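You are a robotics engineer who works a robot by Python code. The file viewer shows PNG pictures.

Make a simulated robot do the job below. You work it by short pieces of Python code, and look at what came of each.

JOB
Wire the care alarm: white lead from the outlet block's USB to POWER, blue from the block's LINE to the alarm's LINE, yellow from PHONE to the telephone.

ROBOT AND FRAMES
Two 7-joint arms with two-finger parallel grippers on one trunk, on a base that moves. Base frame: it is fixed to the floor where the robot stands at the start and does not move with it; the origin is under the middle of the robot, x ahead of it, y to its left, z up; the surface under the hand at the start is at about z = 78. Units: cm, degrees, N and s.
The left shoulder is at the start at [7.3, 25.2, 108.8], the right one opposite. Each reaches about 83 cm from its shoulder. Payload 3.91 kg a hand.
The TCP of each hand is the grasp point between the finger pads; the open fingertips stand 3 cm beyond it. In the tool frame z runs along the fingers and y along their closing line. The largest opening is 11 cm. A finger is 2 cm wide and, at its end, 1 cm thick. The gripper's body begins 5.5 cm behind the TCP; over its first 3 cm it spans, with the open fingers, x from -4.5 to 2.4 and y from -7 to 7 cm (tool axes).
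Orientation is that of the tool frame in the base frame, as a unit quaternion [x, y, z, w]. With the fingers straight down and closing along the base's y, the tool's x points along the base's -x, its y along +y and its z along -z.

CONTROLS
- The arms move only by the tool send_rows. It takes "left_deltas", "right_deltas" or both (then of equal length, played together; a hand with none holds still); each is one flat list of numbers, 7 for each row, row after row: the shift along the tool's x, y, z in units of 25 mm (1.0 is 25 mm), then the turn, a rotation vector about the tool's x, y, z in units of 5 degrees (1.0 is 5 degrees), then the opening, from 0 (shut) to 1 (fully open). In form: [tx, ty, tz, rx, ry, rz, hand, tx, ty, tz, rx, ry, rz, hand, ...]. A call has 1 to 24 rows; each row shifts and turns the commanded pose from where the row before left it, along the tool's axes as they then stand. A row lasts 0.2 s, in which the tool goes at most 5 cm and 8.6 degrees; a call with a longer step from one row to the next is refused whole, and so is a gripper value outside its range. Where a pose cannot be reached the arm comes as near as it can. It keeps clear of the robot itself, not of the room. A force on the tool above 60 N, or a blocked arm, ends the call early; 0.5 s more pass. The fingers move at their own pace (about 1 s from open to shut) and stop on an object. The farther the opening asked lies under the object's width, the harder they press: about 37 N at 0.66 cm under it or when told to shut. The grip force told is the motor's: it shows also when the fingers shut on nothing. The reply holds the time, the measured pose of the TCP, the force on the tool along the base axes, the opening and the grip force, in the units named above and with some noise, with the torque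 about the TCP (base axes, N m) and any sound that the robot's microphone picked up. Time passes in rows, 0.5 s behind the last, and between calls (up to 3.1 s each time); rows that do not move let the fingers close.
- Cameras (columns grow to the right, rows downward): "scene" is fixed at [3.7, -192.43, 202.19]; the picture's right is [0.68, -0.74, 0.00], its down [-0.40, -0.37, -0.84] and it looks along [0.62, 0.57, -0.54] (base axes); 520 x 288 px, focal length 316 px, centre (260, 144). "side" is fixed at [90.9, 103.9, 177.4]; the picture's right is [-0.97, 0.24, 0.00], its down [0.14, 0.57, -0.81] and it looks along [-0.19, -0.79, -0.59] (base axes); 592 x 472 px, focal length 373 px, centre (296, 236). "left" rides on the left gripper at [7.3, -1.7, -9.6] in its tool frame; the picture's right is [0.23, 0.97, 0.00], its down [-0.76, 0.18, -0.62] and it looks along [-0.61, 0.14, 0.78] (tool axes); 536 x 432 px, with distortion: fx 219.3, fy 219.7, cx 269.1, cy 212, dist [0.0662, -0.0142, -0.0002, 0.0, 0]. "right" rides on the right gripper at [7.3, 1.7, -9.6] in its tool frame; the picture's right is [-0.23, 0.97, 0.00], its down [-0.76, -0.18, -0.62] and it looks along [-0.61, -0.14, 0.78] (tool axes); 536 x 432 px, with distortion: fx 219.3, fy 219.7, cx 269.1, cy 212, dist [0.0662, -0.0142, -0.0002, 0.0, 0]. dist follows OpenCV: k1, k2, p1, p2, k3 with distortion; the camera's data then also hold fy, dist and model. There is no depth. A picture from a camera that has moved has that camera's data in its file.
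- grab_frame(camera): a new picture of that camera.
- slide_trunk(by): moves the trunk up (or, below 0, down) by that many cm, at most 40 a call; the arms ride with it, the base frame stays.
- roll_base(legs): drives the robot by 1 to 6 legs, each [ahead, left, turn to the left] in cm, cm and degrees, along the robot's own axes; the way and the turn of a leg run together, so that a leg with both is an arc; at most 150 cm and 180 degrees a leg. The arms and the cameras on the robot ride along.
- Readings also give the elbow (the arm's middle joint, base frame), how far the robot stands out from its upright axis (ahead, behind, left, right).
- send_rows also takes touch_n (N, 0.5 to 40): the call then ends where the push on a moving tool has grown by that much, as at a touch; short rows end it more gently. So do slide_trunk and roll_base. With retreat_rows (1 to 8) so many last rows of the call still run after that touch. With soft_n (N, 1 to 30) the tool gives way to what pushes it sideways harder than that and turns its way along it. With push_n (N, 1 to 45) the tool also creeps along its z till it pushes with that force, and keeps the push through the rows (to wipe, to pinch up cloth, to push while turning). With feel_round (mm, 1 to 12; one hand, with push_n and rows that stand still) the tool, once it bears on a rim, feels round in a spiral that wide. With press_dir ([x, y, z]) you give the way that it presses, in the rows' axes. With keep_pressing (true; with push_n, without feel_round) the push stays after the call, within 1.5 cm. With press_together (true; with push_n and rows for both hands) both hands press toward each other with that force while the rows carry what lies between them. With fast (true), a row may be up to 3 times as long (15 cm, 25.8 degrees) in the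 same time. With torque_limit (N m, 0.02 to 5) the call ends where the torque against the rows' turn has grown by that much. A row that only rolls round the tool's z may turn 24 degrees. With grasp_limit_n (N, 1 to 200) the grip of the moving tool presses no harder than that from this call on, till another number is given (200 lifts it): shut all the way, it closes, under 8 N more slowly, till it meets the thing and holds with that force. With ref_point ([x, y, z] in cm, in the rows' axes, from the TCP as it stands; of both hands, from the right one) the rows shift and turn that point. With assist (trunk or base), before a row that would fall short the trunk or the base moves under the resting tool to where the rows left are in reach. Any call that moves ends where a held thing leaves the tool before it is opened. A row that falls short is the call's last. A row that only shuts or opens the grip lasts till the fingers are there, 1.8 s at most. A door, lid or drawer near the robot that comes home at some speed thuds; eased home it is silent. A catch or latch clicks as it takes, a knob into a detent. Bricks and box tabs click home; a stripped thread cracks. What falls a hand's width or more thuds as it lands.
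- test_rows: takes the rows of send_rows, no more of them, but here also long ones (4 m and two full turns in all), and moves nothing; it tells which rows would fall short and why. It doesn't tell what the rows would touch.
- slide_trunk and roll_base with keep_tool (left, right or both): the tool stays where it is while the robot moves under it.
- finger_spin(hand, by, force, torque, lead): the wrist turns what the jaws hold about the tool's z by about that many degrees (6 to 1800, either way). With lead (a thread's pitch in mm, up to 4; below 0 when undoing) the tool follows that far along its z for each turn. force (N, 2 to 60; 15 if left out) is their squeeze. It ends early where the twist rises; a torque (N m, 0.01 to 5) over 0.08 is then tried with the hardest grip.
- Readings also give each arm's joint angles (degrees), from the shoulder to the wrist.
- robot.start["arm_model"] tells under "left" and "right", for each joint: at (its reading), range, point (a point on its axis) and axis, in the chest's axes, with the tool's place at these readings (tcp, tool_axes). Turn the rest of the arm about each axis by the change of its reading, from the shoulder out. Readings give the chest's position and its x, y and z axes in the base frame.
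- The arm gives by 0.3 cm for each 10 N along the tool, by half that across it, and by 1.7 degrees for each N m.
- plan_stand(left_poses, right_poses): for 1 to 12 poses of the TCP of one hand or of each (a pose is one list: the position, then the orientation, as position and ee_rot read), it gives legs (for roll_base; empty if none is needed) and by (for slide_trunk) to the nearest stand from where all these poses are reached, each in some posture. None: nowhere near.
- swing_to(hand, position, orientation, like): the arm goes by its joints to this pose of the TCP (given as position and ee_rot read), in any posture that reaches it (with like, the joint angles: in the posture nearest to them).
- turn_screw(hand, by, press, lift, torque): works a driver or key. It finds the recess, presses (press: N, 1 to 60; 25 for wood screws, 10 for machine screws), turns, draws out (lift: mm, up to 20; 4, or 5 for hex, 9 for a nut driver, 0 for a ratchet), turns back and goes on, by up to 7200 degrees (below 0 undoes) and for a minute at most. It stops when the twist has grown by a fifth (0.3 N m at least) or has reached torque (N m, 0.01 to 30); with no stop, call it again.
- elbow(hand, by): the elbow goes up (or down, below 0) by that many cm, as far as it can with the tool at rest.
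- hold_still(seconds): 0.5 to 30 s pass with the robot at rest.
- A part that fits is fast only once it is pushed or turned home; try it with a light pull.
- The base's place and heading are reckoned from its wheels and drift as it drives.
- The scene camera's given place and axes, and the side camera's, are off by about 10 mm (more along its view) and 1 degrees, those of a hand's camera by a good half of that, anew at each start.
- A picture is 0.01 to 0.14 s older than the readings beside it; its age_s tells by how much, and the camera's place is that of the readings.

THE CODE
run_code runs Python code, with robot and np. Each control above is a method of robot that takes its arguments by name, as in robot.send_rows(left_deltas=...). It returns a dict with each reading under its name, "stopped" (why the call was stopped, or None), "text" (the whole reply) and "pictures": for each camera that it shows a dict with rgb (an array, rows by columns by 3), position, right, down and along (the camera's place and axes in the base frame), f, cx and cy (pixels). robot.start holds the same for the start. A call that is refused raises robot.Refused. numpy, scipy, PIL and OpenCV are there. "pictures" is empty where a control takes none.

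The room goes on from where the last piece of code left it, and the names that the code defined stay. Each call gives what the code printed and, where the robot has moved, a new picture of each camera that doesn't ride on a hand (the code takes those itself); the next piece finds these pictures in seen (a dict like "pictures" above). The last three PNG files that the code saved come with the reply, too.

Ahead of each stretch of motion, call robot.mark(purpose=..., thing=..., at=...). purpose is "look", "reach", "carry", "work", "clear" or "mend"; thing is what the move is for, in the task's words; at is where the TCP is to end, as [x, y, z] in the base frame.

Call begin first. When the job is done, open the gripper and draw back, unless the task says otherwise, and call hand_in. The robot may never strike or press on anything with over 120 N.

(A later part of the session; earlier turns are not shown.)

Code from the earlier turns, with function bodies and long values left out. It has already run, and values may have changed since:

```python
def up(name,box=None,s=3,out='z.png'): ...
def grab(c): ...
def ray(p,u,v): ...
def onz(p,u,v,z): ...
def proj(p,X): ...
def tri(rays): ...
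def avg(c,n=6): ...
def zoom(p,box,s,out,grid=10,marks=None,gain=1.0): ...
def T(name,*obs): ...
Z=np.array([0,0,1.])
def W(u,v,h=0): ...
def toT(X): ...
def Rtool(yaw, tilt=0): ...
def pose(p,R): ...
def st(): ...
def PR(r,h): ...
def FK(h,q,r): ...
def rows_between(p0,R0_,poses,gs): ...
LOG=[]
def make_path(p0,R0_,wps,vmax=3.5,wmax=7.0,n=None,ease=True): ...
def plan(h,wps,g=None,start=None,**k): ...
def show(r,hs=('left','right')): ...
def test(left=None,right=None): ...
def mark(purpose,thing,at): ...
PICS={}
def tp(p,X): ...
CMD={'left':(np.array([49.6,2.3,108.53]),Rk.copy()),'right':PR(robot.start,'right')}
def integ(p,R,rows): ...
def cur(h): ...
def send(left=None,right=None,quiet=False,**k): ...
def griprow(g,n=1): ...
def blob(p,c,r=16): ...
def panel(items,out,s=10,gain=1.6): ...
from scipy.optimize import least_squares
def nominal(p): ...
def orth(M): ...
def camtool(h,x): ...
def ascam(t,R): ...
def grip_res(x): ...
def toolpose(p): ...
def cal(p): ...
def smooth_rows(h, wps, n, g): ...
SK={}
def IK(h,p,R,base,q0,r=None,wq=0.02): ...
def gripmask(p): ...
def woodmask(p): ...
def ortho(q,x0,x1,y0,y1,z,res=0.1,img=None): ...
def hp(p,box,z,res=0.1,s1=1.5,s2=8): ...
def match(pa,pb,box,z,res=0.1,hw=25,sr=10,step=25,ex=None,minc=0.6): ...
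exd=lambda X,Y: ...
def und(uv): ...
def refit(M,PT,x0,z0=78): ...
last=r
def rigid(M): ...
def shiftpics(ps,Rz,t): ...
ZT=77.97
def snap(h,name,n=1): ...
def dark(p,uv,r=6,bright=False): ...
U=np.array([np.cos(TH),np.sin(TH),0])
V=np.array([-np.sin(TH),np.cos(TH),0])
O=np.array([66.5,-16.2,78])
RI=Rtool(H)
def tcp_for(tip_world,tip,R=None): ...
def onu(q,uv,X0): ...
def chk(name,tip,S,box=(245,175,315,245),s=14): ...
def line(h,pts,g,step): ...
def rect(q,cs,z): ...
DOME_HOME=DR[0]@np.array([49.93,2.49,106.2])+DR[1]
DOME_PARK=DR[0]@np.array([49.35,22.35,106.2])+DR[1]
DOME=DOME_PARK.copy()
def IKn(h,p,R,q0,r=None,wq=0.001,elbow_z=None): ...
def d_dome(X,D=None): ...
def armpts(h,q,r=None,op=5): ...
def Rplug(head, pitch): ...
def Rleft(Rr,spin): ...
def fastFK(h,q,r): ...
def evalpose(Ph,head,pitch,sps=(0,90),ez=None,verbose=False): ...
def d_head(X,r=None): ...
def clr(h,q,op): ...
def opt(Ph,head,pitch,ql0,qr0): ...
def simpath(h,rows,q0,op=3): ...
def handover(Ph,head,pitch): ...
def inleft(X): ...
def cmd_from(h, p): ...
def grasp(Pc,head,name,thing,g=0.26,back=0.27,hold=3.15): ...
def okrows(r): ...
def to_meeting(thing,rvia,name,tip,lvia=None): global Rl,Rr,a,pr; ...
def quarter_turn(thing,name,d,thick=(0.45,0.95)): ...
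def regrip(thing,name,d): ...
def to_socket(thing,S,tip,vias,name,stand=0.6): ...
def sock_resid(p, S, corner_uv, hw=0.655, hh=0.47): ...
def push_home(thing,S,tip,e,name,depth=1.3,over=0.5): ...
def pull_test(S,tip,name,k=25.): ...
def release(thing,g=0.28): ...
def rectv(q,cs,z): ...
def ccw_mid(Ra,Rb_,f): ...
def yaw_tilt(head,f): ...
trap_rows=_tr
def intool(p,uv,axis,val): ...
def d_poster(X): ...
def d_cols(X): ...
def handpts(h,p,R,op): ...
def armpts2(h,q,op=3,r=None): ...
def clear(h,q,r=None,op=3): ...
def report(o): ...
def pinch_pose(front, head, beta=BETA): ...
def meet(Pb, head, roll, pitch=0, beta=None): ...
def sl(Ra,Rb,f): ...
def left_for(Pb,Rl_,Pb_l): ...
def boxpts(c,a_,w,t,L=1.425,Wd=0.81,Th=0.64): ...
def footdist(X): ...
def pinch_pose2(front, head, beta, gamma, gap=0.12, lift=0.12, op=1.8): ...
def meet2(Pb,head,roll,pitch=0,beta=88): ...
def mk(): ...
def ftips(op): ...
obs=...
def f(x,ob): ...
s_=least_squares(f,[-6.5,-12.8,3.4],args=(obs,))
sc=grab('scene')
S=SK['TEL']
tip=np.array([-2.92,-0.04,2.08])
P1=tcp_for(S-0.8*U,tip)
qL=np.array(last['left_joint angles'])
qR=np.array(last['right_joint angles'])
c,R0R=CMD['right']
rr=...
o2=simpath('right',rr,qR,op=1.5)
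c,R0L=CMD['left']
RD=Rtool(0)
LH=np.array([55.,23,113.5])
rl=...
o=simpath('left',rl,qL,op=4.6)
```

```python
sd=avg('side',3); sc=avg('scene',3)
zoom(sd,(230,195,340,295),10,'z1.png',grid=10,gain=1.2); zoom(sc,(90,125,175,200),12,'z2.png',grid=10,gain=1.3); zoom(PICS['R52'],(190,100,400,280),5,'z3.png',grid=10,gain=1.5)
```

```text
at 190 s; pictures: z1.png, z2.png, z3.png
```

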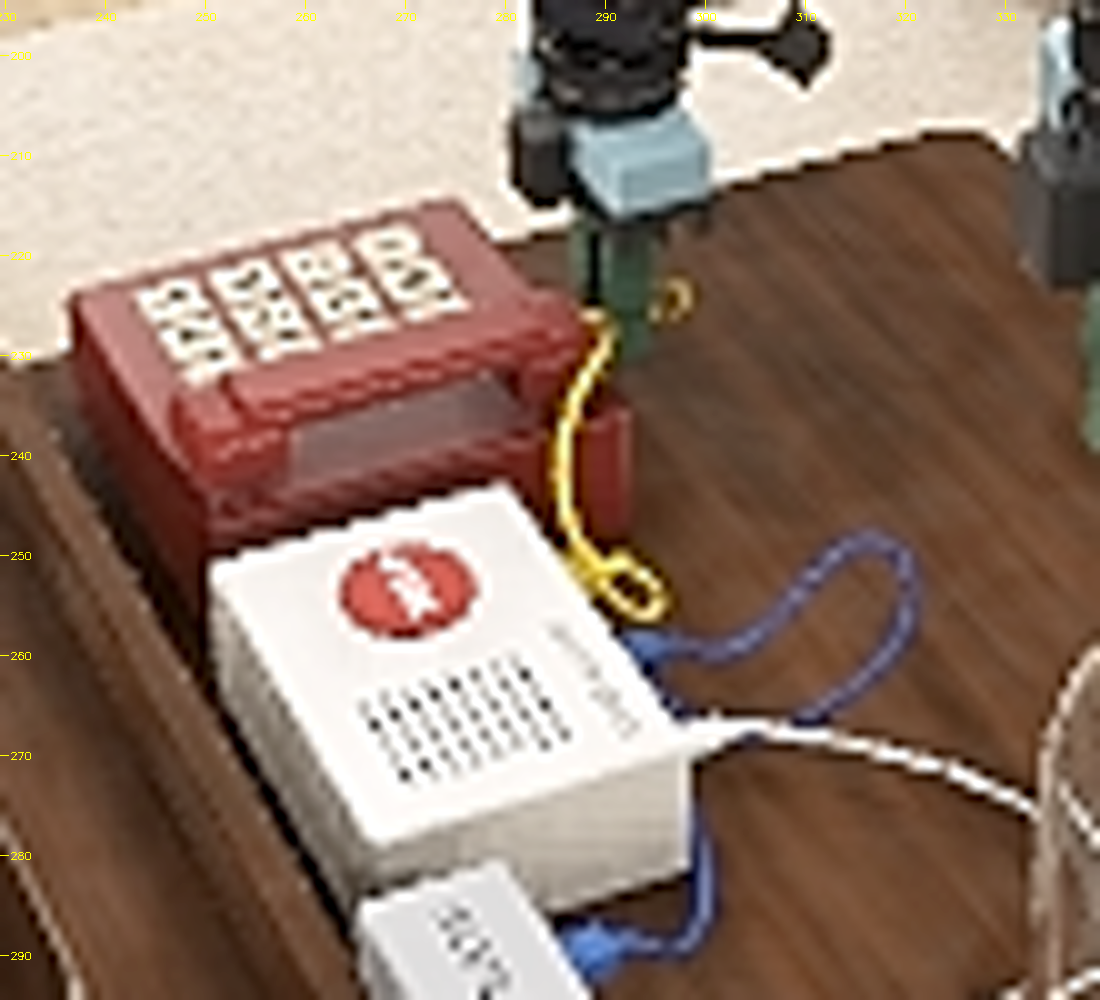

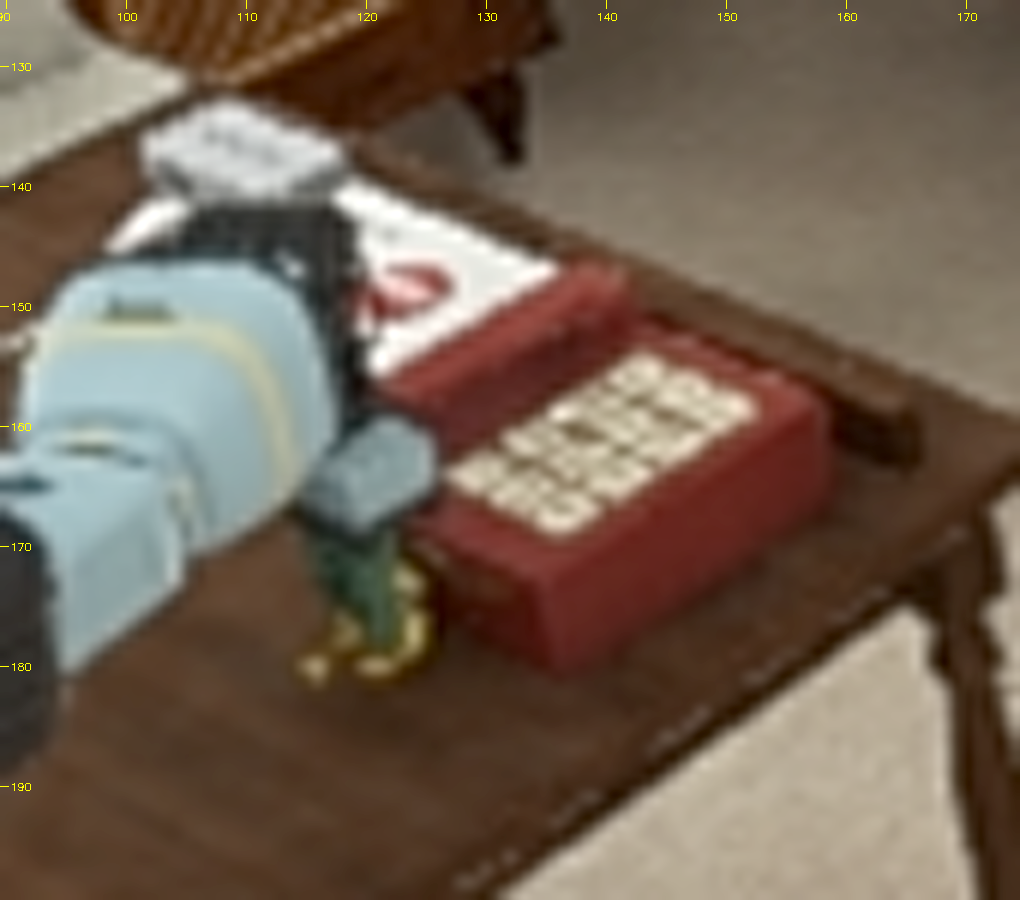

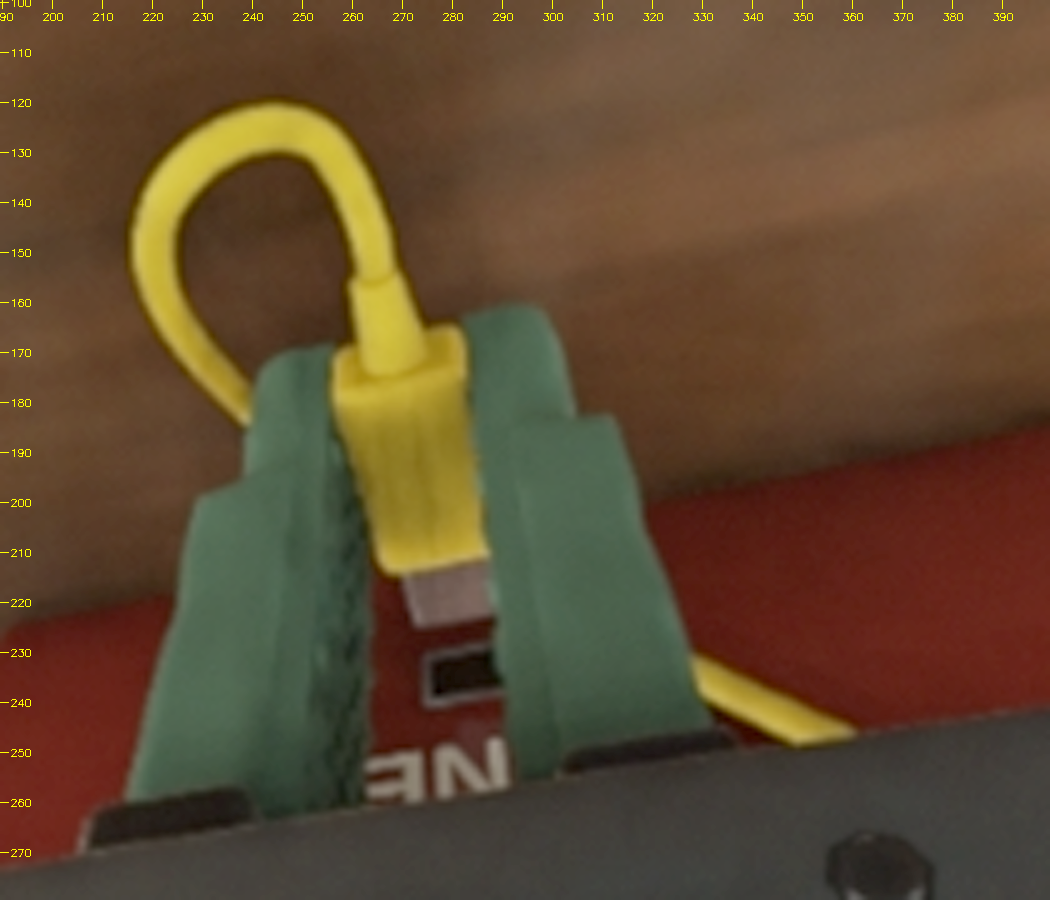

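```python
p=PICS['R52']; q=cal(p)
res=sock_resid(p,S,(276,239.2)); print('res',res,'lower',toT(onu(q,(275.4,231.3),S))-toT(S))
print('foot',[toT(onz(q,*c_,ZT)).round(2) for c_ in ((200,223.3),(325,200),(400,184.5))])
print([intool(p,uv,2,2.08-0.415) for uv in ((273,225),(287,222.7))],[intool(p,uv,2,2.08-0.64) for uv in ((267,214.7),(287,211))])
e=toT(tp(p,tip)[0])-toT(S)-res; print('e',e)
```

```text
res [ 0.    0.   -0.17] lower [-0.   -0.67 -0.53]
foot [array([ -6.37, -20.14,  -0.03]), array([-6.35, -8.96, -0.03]), array([-6.48, -3.16, -0.03])]
[array([-2.81, -0.61,  1.67]), array([-2.83,  0.37,  1.67])] [array([-1.65, -0.77,  1.44]), array([-1.64,  0.56,  1.44])]
e [-1.1  -0.03 -0.14]
at 190 s; pictures: none, as the robot has not moved
```

```python
e[2]=-0.16
r=push_home('yellow lead, into the telephone',S,tip,e,'R53',depth=1.25,over=0.45); print([l for l in r['text'].split('\n') if 'heard' in l or 'stop' in l])
zoom(PICS['R53'],(190,100,400,280),5,'z2.png',grid=10,gain=1.5)
```

```text
t 192.4 stopped None
right p [ 60.61 -30.15  83.66] T [ -8.31 -12.66   5.66] head 10.3 z [-0.02 -0.   -1.  ] F [-11.3, -5.0, 1.1] op 1.49 gf 36.8 
   q [83.1, 73.8, -57.6, 109.5, 80.1, -90.6, 33.4] elb [36.81, -49.14, 103.6]
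["right joints allow a turn about the tool's z of: [140.0, -200.0]", 'heard: snap'] [9.19, 3.36, 10.9] [14.22, 3.98, 110.17]
  meas-cmd [-0.71 -0.28 -0.14] [-0.09  1.03 -0.07]
F uvh -12.016953346444062 -2.8779910127356017 1.1
tip-socket (u,v,h) [ 1.24 -0.12 -0.01] rot err [0.02 0.92 0.  ] read-pic [-0.03  0.01 -0.04]
['heard: snap']
at 192 s; pictures: scene, side, z1.png, z2.png
```

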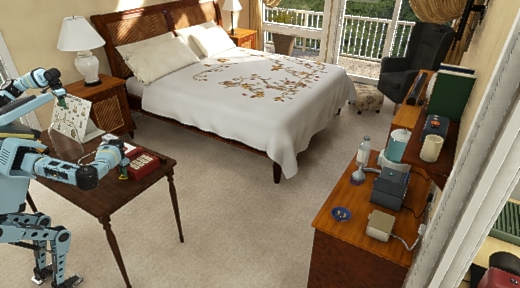

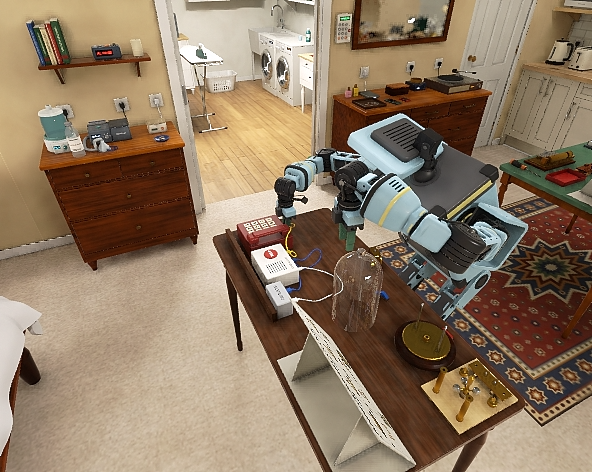

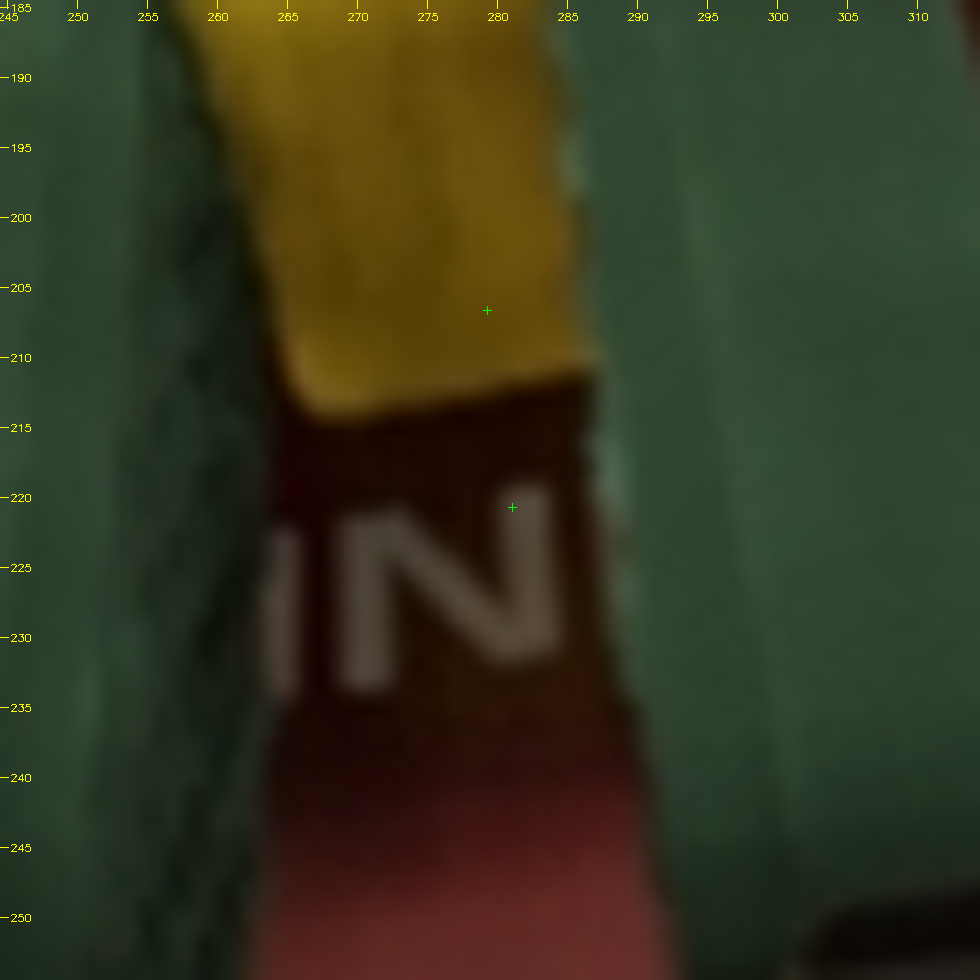

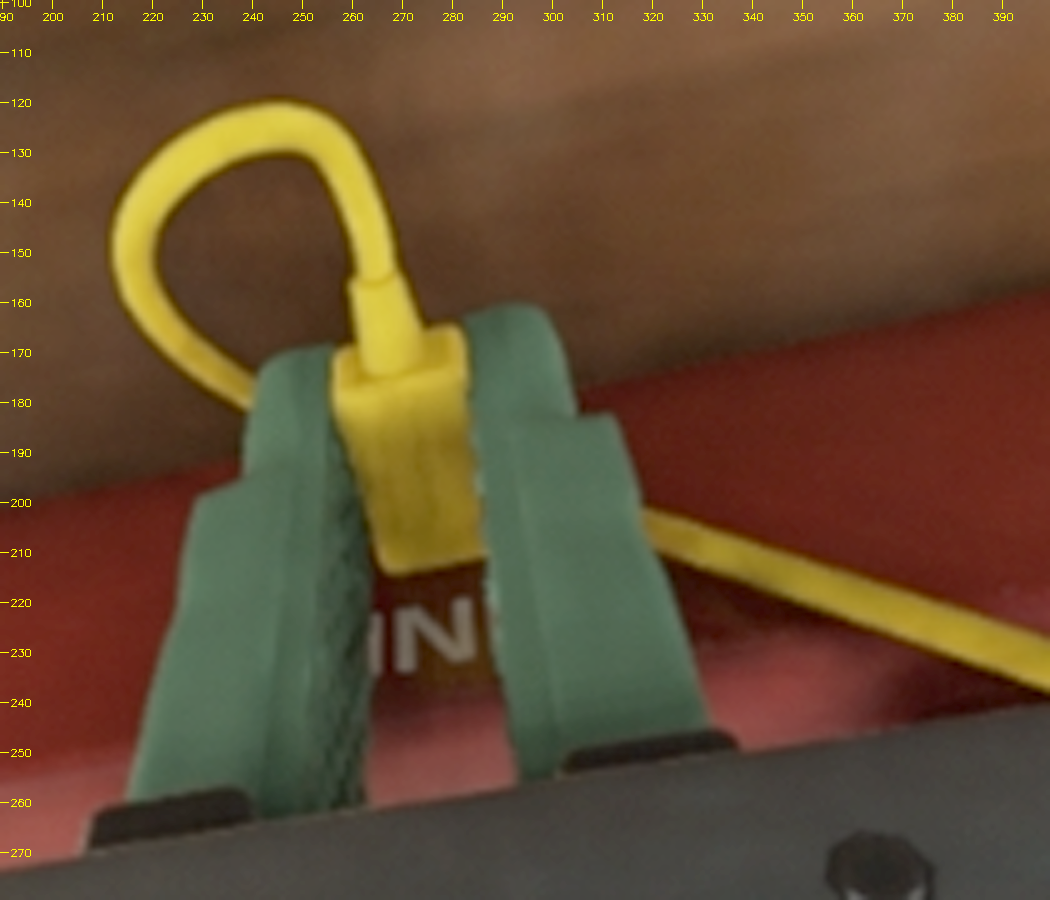

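```python
f=pull_test(S,tip,'R54',k=22.)
zoom(PICS['R54'],(0,0,536,300),2,'z2.png',grid=20,gain=1.2)
```

```text
t 193.6 stopped None
right p [ 60.58 -30.16  83.63] T [ -8.34 -12.66   5.63] head 10.3 z [-0. -0. -1.] F [3.0, 1.6, -3.5] op 1.49 gf 36.9 
   q [82.6, 74.7, -57.4, 110.4, 80.0, -89.4, 33.5] elb [36.47, -49.36, 103.36]
["right joints allow a turn about the tool's z of: [140.0, -200.0]"] [9.19, 3.37, 11.0] [14.26, 4.07, 110.21]
  meas-cmd [-0.1  -0.15 -0.18] [-0.01  0.11 -0.07]
pull 3.2395450448410537 moved -0.03131233557690827
tip-socket (u,v,h) [ 1.25 -0.07 -0.02] rot err [0.3  0.19 0.04] read-pic [-0.03 -0.09  0.01]
at 194 s; pictures: scene, side, z1.png, z2.png
```

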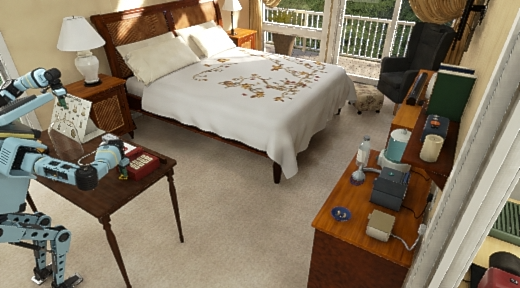

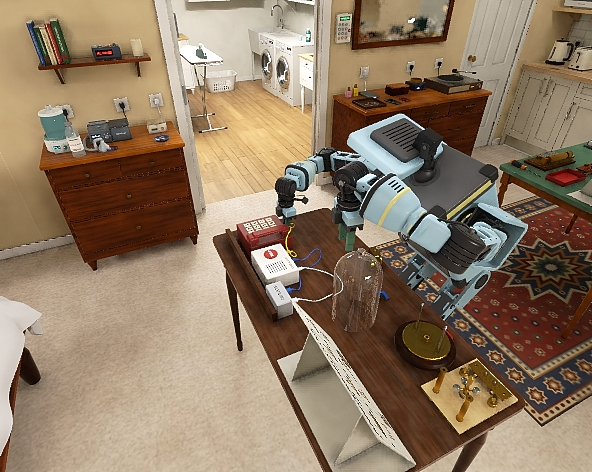

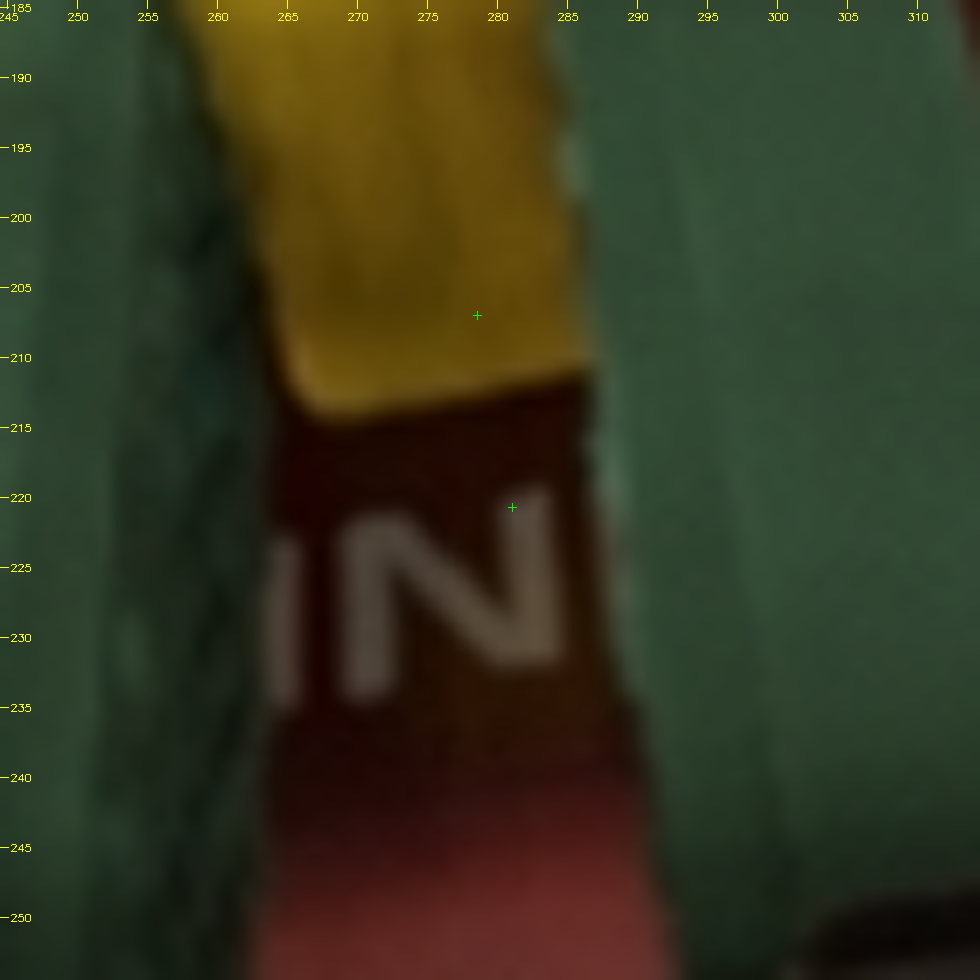

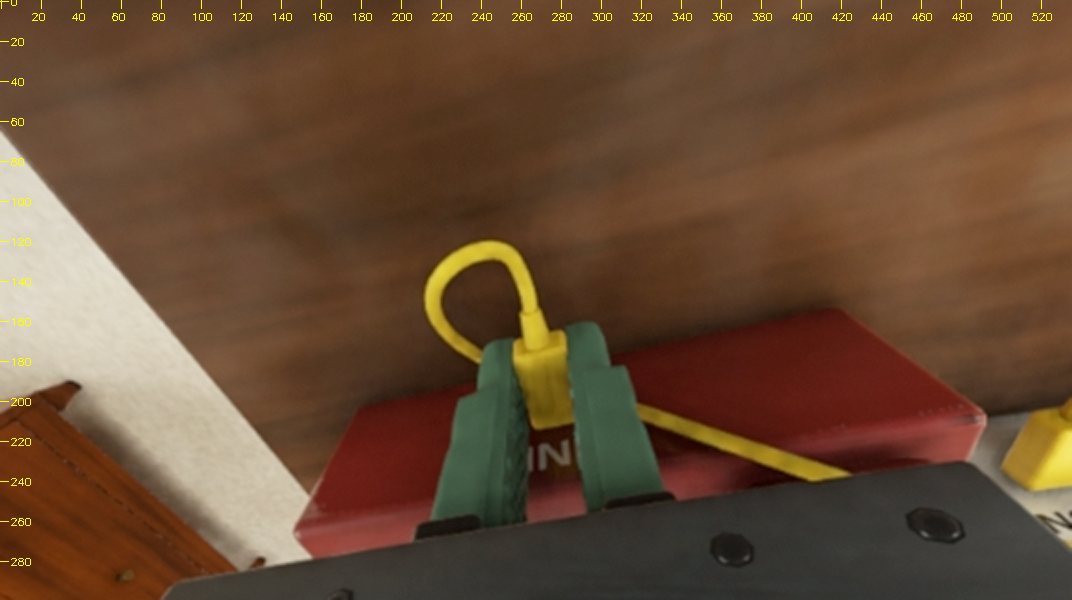

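```python
pL=snap('left','L55',2)
zoom(pL,(0,0,260,200),4,'z1.png',grid=20,gain=1.2); zoom(PICS['L40'],(230,0,400,200),5,'z2.png',grid=10,gain=1.2); zoom(PICS['Lq2'],(280,0,536,260),4,'z3.png',grid=20,gain=1.2)
for n in ('L55','L40','Lq2','R41','R40'): print(n,np.array(cal(PICS[n])['position']).round(1))
```

```text
L55 [ 48.1  21.7 122.6]
L40 [ 51.6  32.9 124.3]
Lq2 [ 54.9  10.  115.3]
R41 [ 61.8   4.8 112.4]
R40 [55.9 -7.6 93.3]
at 194 s; pictures: z1.png, z2.png, z3.png
```

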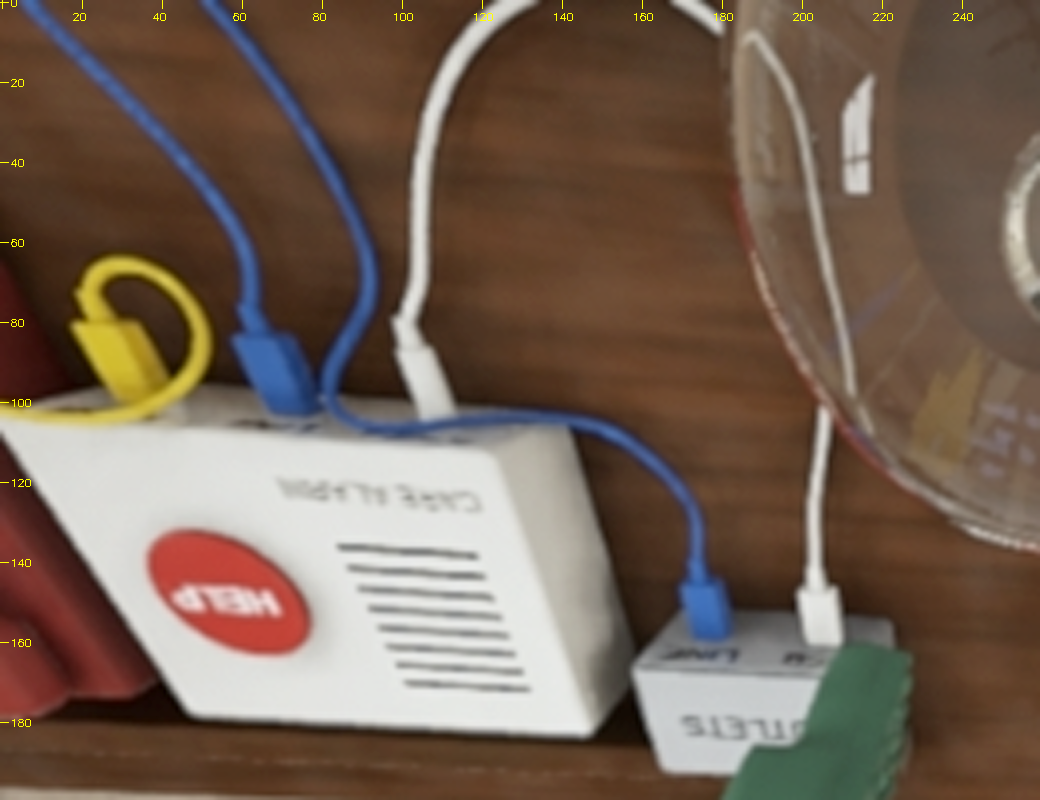

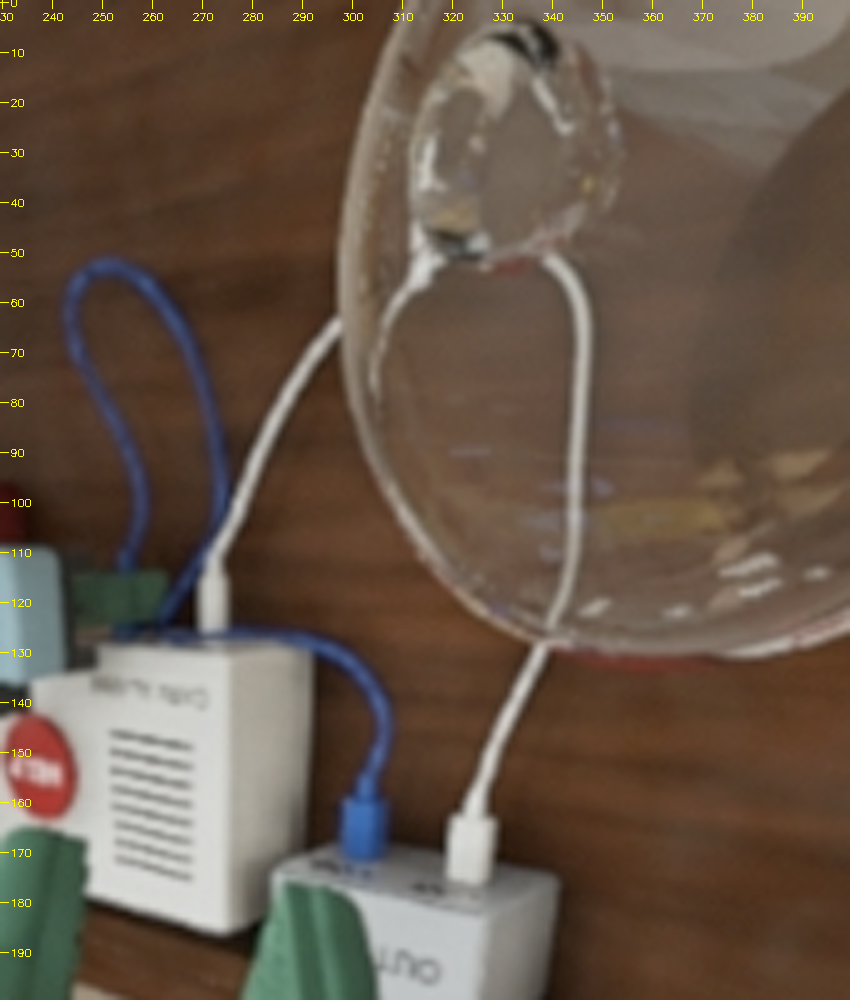

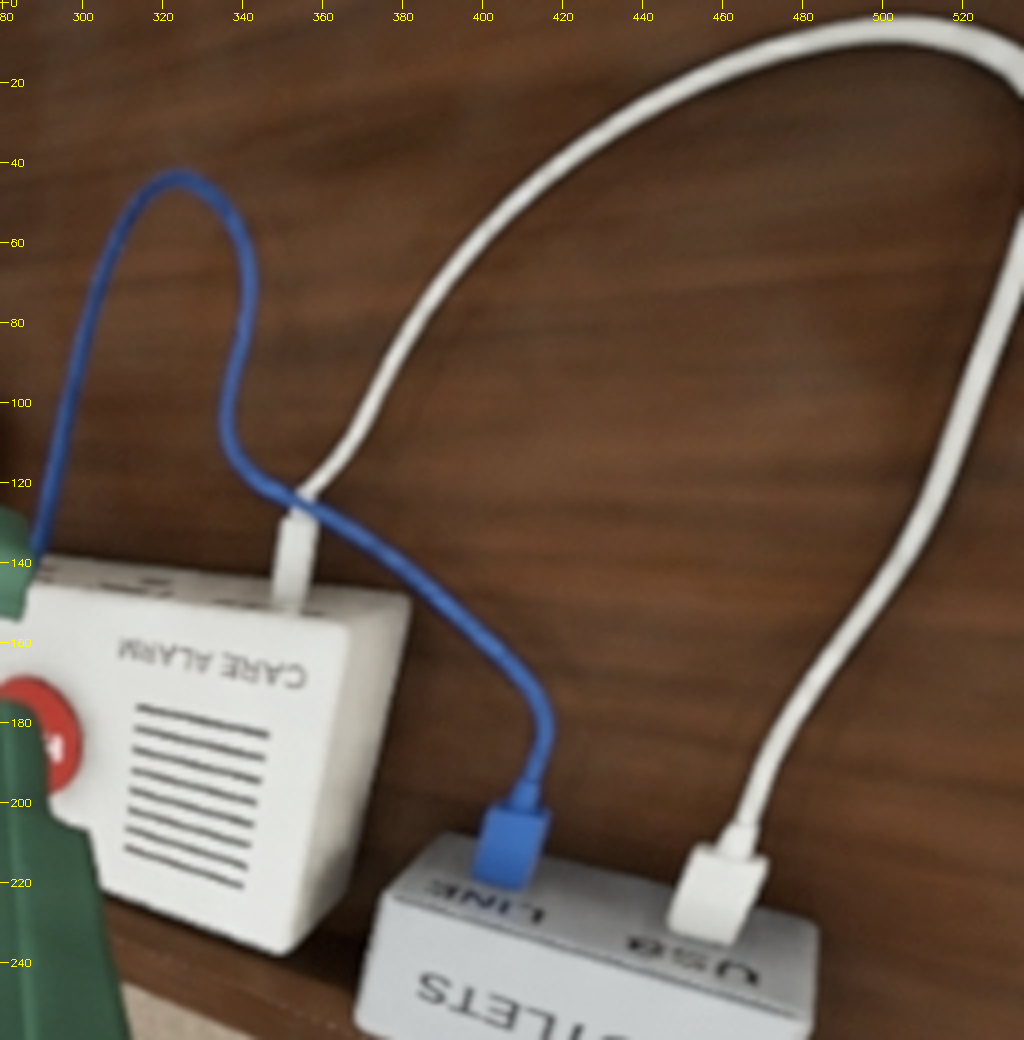

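```python
from scipy.interpolate import CubicSpline
CUR={'Lq2':[(356,123),(368,108),(377,90),(390,70),(405,53),(425,36),(450,20),(480,10),(505,7),(525,12),(535,19),(535,58),(526,85),(518,110),(510,132),(495,153),(480,173),(470,191),(465,205)],
'L55':[(101,78),(104.5,68),(104.5,50),(107,32),(113,16),(123,6),(132,0),(168,0),(179,6),(205,102),(203,125),(203,141)],
'L40':[(272,112),(278,99),(284,82),(291,70),(297,64),(338,130),(330,146),(325,160)],'R41':[(33,0),(50,30),(65,70),(80,105),(98,132)]}
x0=np.array([[-3.7,14.6,3.5],[-8,16,2],[-12,19,1],[-15,23,.5],[-14,28,.5],[-9,30,1],[-4,30,1],[1,29.5,2],[5,29.1,3.5]])
def curve(x,n=300): x=x.reshape(-1,3); return CubicSpline(np.arange(len(x)),x)(np.linspace(0,len(x)-1,n))
def fcv(x):
    C=curve(x); Xw=O+C@np.array([U,V,Z]); out=[]
    for n,pts in CUR.items():
        uv=proj(cal(PICS[n]),Xw); A=uv[:-1]; D=uv[1:]-A
        for p_ in pts:
            t=np.clip(((p_-A)*D).sum(1)/(D*D).sum(1),0,1); out.append(np.linalg.norm(A+t[:,None]*D-p_,axis=1).min())
    xx=x.reshape(-1,3); seg=np.linalg.norm(np.diff(xx,axis=0),axis=1)
    return np.r_[out,(xx[0]-x0[0])*2,(xx[-1]-x0[-1])*2,0.5*(seg-seg.mean()),0.3*np.diff(xx[:,2],2),5*np.minimum(xx[:,2]-0.2,0)]
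s_=least_squares(fcv,x0.ravel(),max_nfev=80); xw=s_.x.reshape(-1,3); C=curve(s_.x); arc=np.r_[0,np.cumsum(np.linalg.norm(np.diff(C,axis=0),axis=1))]
print(xw.round(1),arc[-1],np.abs(s_.fun[:44]).max())
for s__ in range(0,int(arc[-1]),3): k=np.searchsorted(arc,s__); print(s__,C[k].round(1))
Xw=O+C@np.array([U,V,Z]); zoom(sd,(260,235,400,340),8,'z1.png',grid=10,marks=proj(sd,Xw[::12]))
print(toT(DOME_HOME),toT(DOME_PARK))
q=cal(pL); o_,d_=ray(q,272,57); print('knob',o_+d_*(106.2-o_[2])/d_[2])
```

```text
[[ -3.2  14.5   3.6]
 [ -6.9  16.3   3. ]
 [-10.7  18.3   2. ]
 [-13.6  23.9   2. ]
 [-12.   28.6   1. ]
 [ -8.   29.5   1.2]
 [ -3.3  30.    0.7]
 [  0.6  29.4   1. ]
 [  5.4  29.1   3.8]] 38.91385374933724 2.025851115166402
0 [-3.2 14.5  3.6]
3 [-5.8 16.   3.4]
6 [-8.6 16.8  2.5]
9 [-11.   18.5   2. ]
12 [-12.7  21.1   2. ]
15 [-13.6  23.9   2. ]
18 [-13.3  26.7   1.5]
21 [-11.4  28.9   1. ]
24 [-8.5 29.4  1.2]
27 [-5.5 29.8  1. ]
30 [-2.5 30.   0.6]
33 [ 0.4 29.5  1. ]
36 [ 3.  29.1  2.2]
[-13.24  21.27  28.2 ] [-10.11  40.89  28.2 ]
knob [ 49.29  22.18 106.2 ]
at 194 s; pictures: z1.png
```

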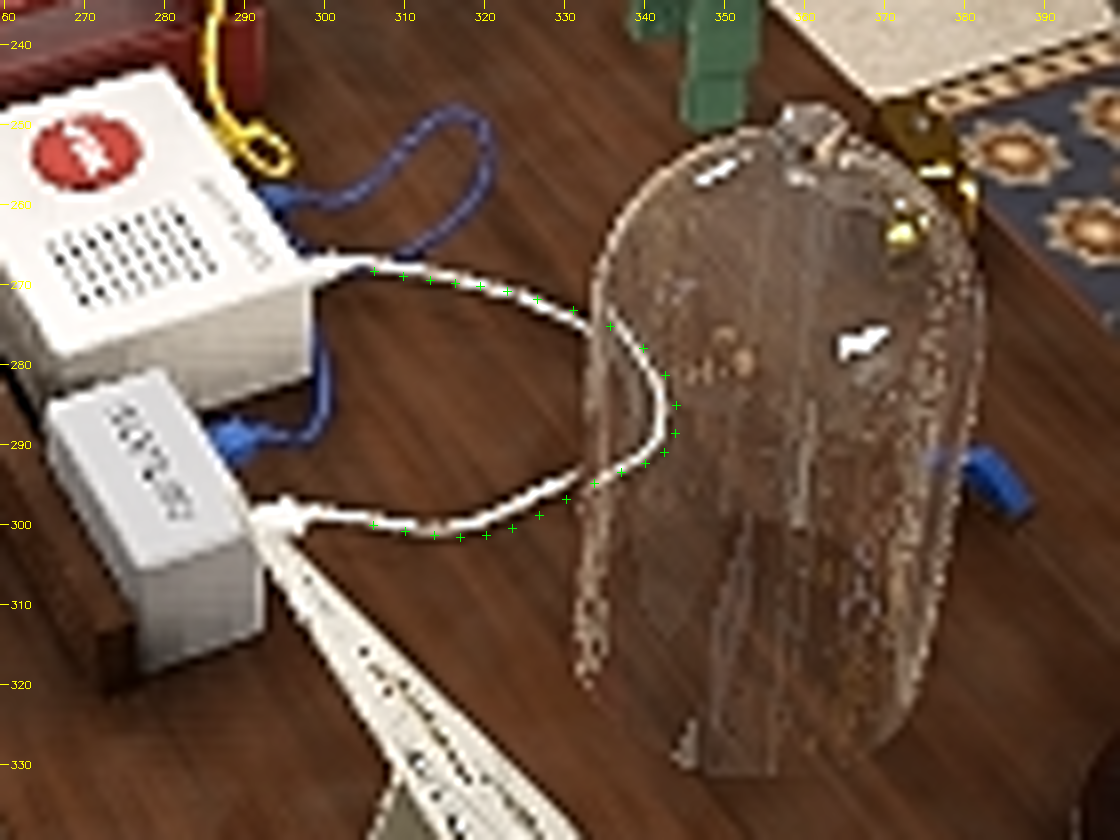

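```python
release('yellow lead, at the telephone')
mark('clear','yellow lead, at the telephone',CMD['right'][0]+[0,0,13])
r=robot.slide_trunk(by=13,keep_tool='left'); last=r; LOG.append(r); print(r['text'])
CMD['left']=PR(r,'left'); CMD['right']=PR(r,'right')
pR=snap('right','R56'); pL=snap('left','L56',2); zoom(pR,(0,0,536,300),2,'z1.png',grid=20,gain=1.2); zoom(pL,(0,0,536,300),2,'z2.png',grid=20,gain=1.1)
```

```text
meas-cmd [-0.2  -0.22 -0.07] [0.1  0.12 0.04]
time: 197.0
left_position: [55.24, 23.12, 113.66]
left_ee_rot: [-0.001, 1.0, -0.002, -0.006]
left_contact_force: [-0.4, 0.1, -1.0]
left_ft_torque: [0.02, 0.0, -0.01]
left_opening: 4.54
left_gripper_force: 0.1
left_joint angles: [120.8, 25.8, -97.0, 89.6, 105.3, -90.6, 52.1]
left_elbow: [34.26, 45.5, 131.76]
right_position: [60.63, -29.99, 96.46]
right_ee_rot: [-0.092, 0.996, 0.0, -0.003]
right_contact_force: [-0.3, 0.2, 0.1]
right_ft_torque: [0.02, -0.02, 0.02]
right_opening: 3.09
right_gripper_force: 0.1
right_joint angles: [57.5, 62.4, -41.7, 99.9, 71.5, -98.3, 27.9]
right_elbow: [34.75, -46.65, 112.3]
trunk travel left (down, up): [-48.5, 2.9]
robot x, y, heading: [9.19, 3.37, 10.9]
stands out: [54.5, 28.0, 43.9, 61.5]
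chest position: [9.8, 3.2, 123.56]
chest axes: [[0.9514, 0.1841, -0.2471], [-0.1899, 0.9818, 0.0], [0.2426, 0.0469, 0.969]]
at 197 s; pictures: scene, side, z1.png, z2.png
```

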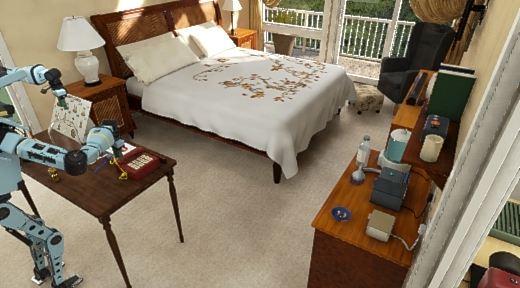

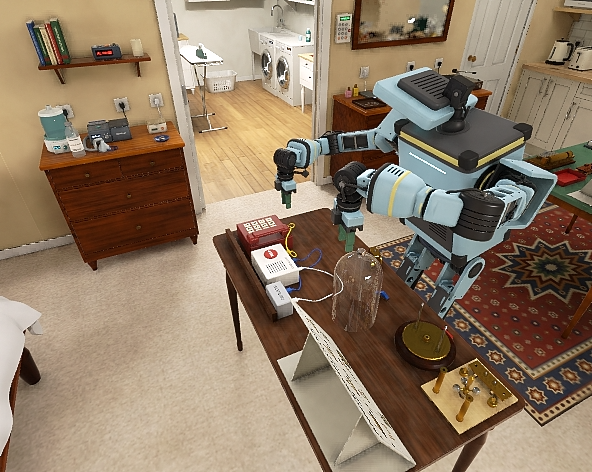

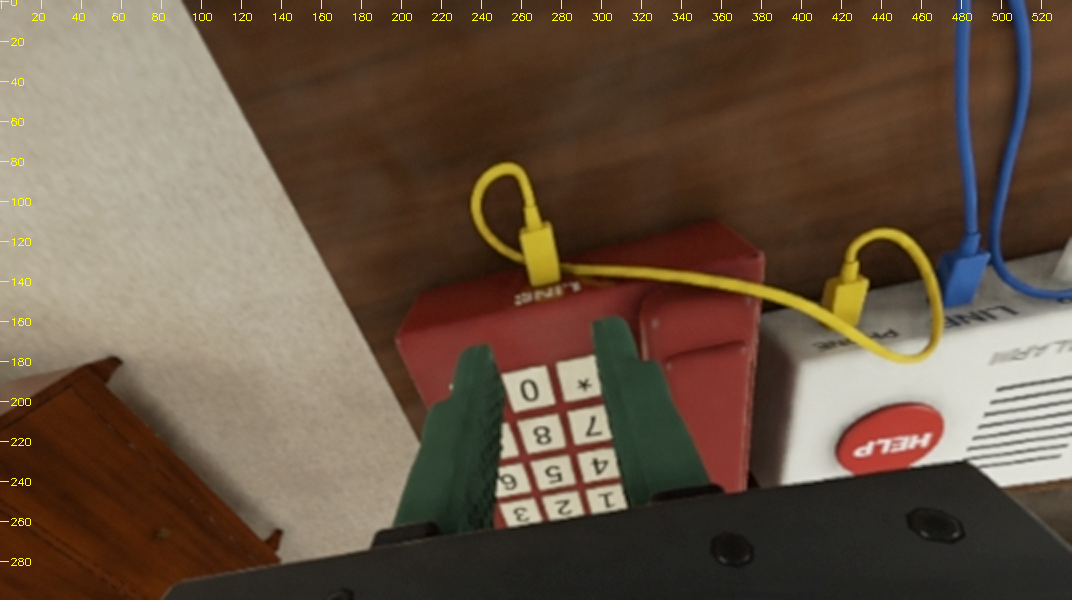

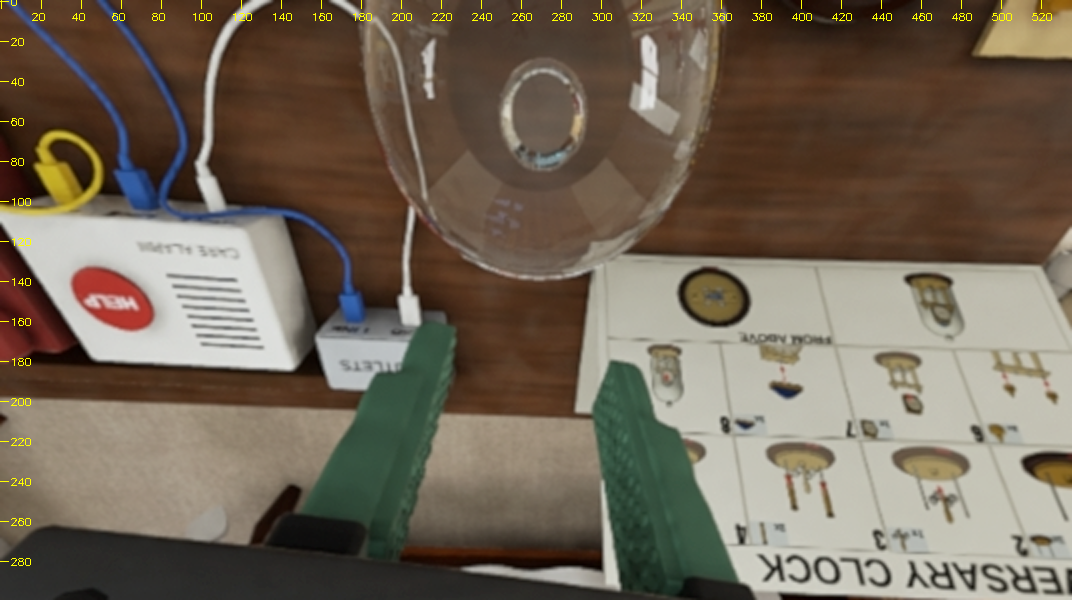

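```python
_c0=np.array([14.47,4.12,109.84]); _A0=np.array([[0.8452,0.1637,-0.5088],[-0.19,0.9818,0.0002],[0.4995,0.0966,0.8609]]).T
if '_d_head0' not in globals(): _d_head0=d_head
def d_head(X,r=None):
    r=r or last; Y=(np.atleast_2d(X)-r['chest position'])@np.array(r['chest axes']).T; return _d_head0(_c0+Y@_A0.T,{'robot x, y, heading':[9.2,3.37,11.0],'chest position':_c0})
q=cal(pL); o_,d_=ray(q,270.5,56.5); KN=o_+d_*(106.2-o_[2])/d_[2]; print('knob',KN,DOME_PARK,DOME)
qL=np.array(last['left_joint angles']); qR=np.array(last['right_joint angles'])
Rw=Rtool(97); G=W(-13.5,23.6,3.3); c,R0R=CMD['right']
rr=trap_rows('right',[(np.array([53,-10,95.]),sl(R0R,Rw,0.6)),(G+[0,0,6.5],Rw)],18,0.28,ramp=5); o2=simpath('right',rr,qR); report(o2)
rl=smooth_rows('left',[(np.r_[KN[:2],112.],RD)],18,0.42); o=simpath('left',rl,qL,op=4.6); report(o)
def apart(qa,qb):
    A=armpts2('left',qa);B=armpts2('right',qb); return round(float(np.min(np.linalg.norm(A[:,None,:3]-B[None,:,:3],axis=2)-A[:,None,3]-B[None,:,3])),1)
print('apart',min(apart(a_[0],b_[0]) for a_,b_ in zip(o,o2)))
# the end state: dome at its place, loop held up
DT=W(-14.3,22.3,0); F=W(0,13.5,17.5); qf,e_,_=IKn('right',F,Rw,o2[-1][0]); qd,e2_,_=IKn('left',np.r_[DT[:2],107.6],RD,o[-1][0]); S_=armpts2('right',qf,0.5)
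print(DT,np.linalg.norm(DT[:2]-DOME_HOME[:2]),qf.round(0),qd.round(0),e_,e2_,'apart',apart(qd,qf),'right-dome',(d_dome(S_[:,:3],DT)-S_[:,3]).min(),clear('left',qd))
if okrows(rl) and okrows(rr) and test(left=rl,right=rr):
    mark('reach',"white lead, to hold it off the dome's place",G)
    r=send(left=rl,right=rr)
    pR=snap('right','R57',2); pL=snap('left','L57',2); zoom(pR,(0,0,536,300),2,'z1.png',grid=20,gain=1.1,marks=proj(cal(pR),Xw[::12])); zoom(pL,(170,50,370,220),5,'z2.png',grid=10,gain=1.1,marks=proj(cal(pL),KN))
```

```text
knob [ 49.26  22.11 106.2 ] [ 49.17  22.19 106.2 ] [ 49.17  22.19 106.2 ]
 min {'dome': 5.0, 'head': 14.1, 'poster': 26.7, 'cols': 27.1, 'table': 6.8} err 0.0 end q [ 66.  21. -72. 103.  55. -99. -13.] elb [ 43.37 -25.64 103.73] q6 [-98, -99, -102, -104, -104, -100]
 min {'dome': 2.4, 'head': 15.8, 'poster': 20.5, 'cols': 21.2, 'table': 31.0} err 0.0 end q [121.  31. -97. 106. 104. -88.  63.] elb [ 32.53  48.04 131.52] q6 [-90, -90, -89, -88, -88, -87]
apart 9.3
[48.41  3.15 78.  ] 1.4832298881675523 [  78.   27.  -64.   84.   65. -100.  -37.] [117.   2. -98.  92. 103. -82.  78.] 0.0001763944387987763 0.0001104356530813557 apart 5.1 right-dome 3.420131248758806 {'dome': 10.3, 'head': 10.4, 'poster': 34.6, 'cols': 26.5, 'table': 26.6}
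 max step 0.1 deg 0.5 cm
 max step 6.2 deg 3.1 cm
TEST 18 every row is in reach
t 201.1 stopped None
left p [ 49.17  22.15 112.08] T [-10.12  40.85  34.08] head 0.2 z [ 0.01  0.   -1.  ] F [-0.1, 1.0, 0.5] op 4.54 gf 0.0 
   q [120.4, 30.9, -96.8, 105.8, 103.6, -87.9, 63.0] elb [32.51, 48.09, 131.17]
right p [48.87  4.57 87.91] T [-13.59  23.61   9.91] head 96.5 z [ 0. -0. -1.] F [0.5, -0.7, -0.1] op 3.09 gf 0.1 
   q [66.6, 21.8, -73.8, 103.1, 56.4, -97.7, -11.8] elb [43.51, -25.91, 104.59]
["left joints allow a turn about the tool's z of: [230.0, -110.0]", "right joints allow a turn about the tool's z of: [200.0, -170.0]"] [9.19, 3.37, 10.9] [9.72, 3.1, 123.7]
  meas-cmd [-0.09  0.04  0.08] [ 0.11 -0.34  0.23]
  meas-cmd [-0.09 -0.01  0.11] [ 0.   -0.   -0.51]
at 201 s; pictures: scene, side, z1.png, z2.png
```

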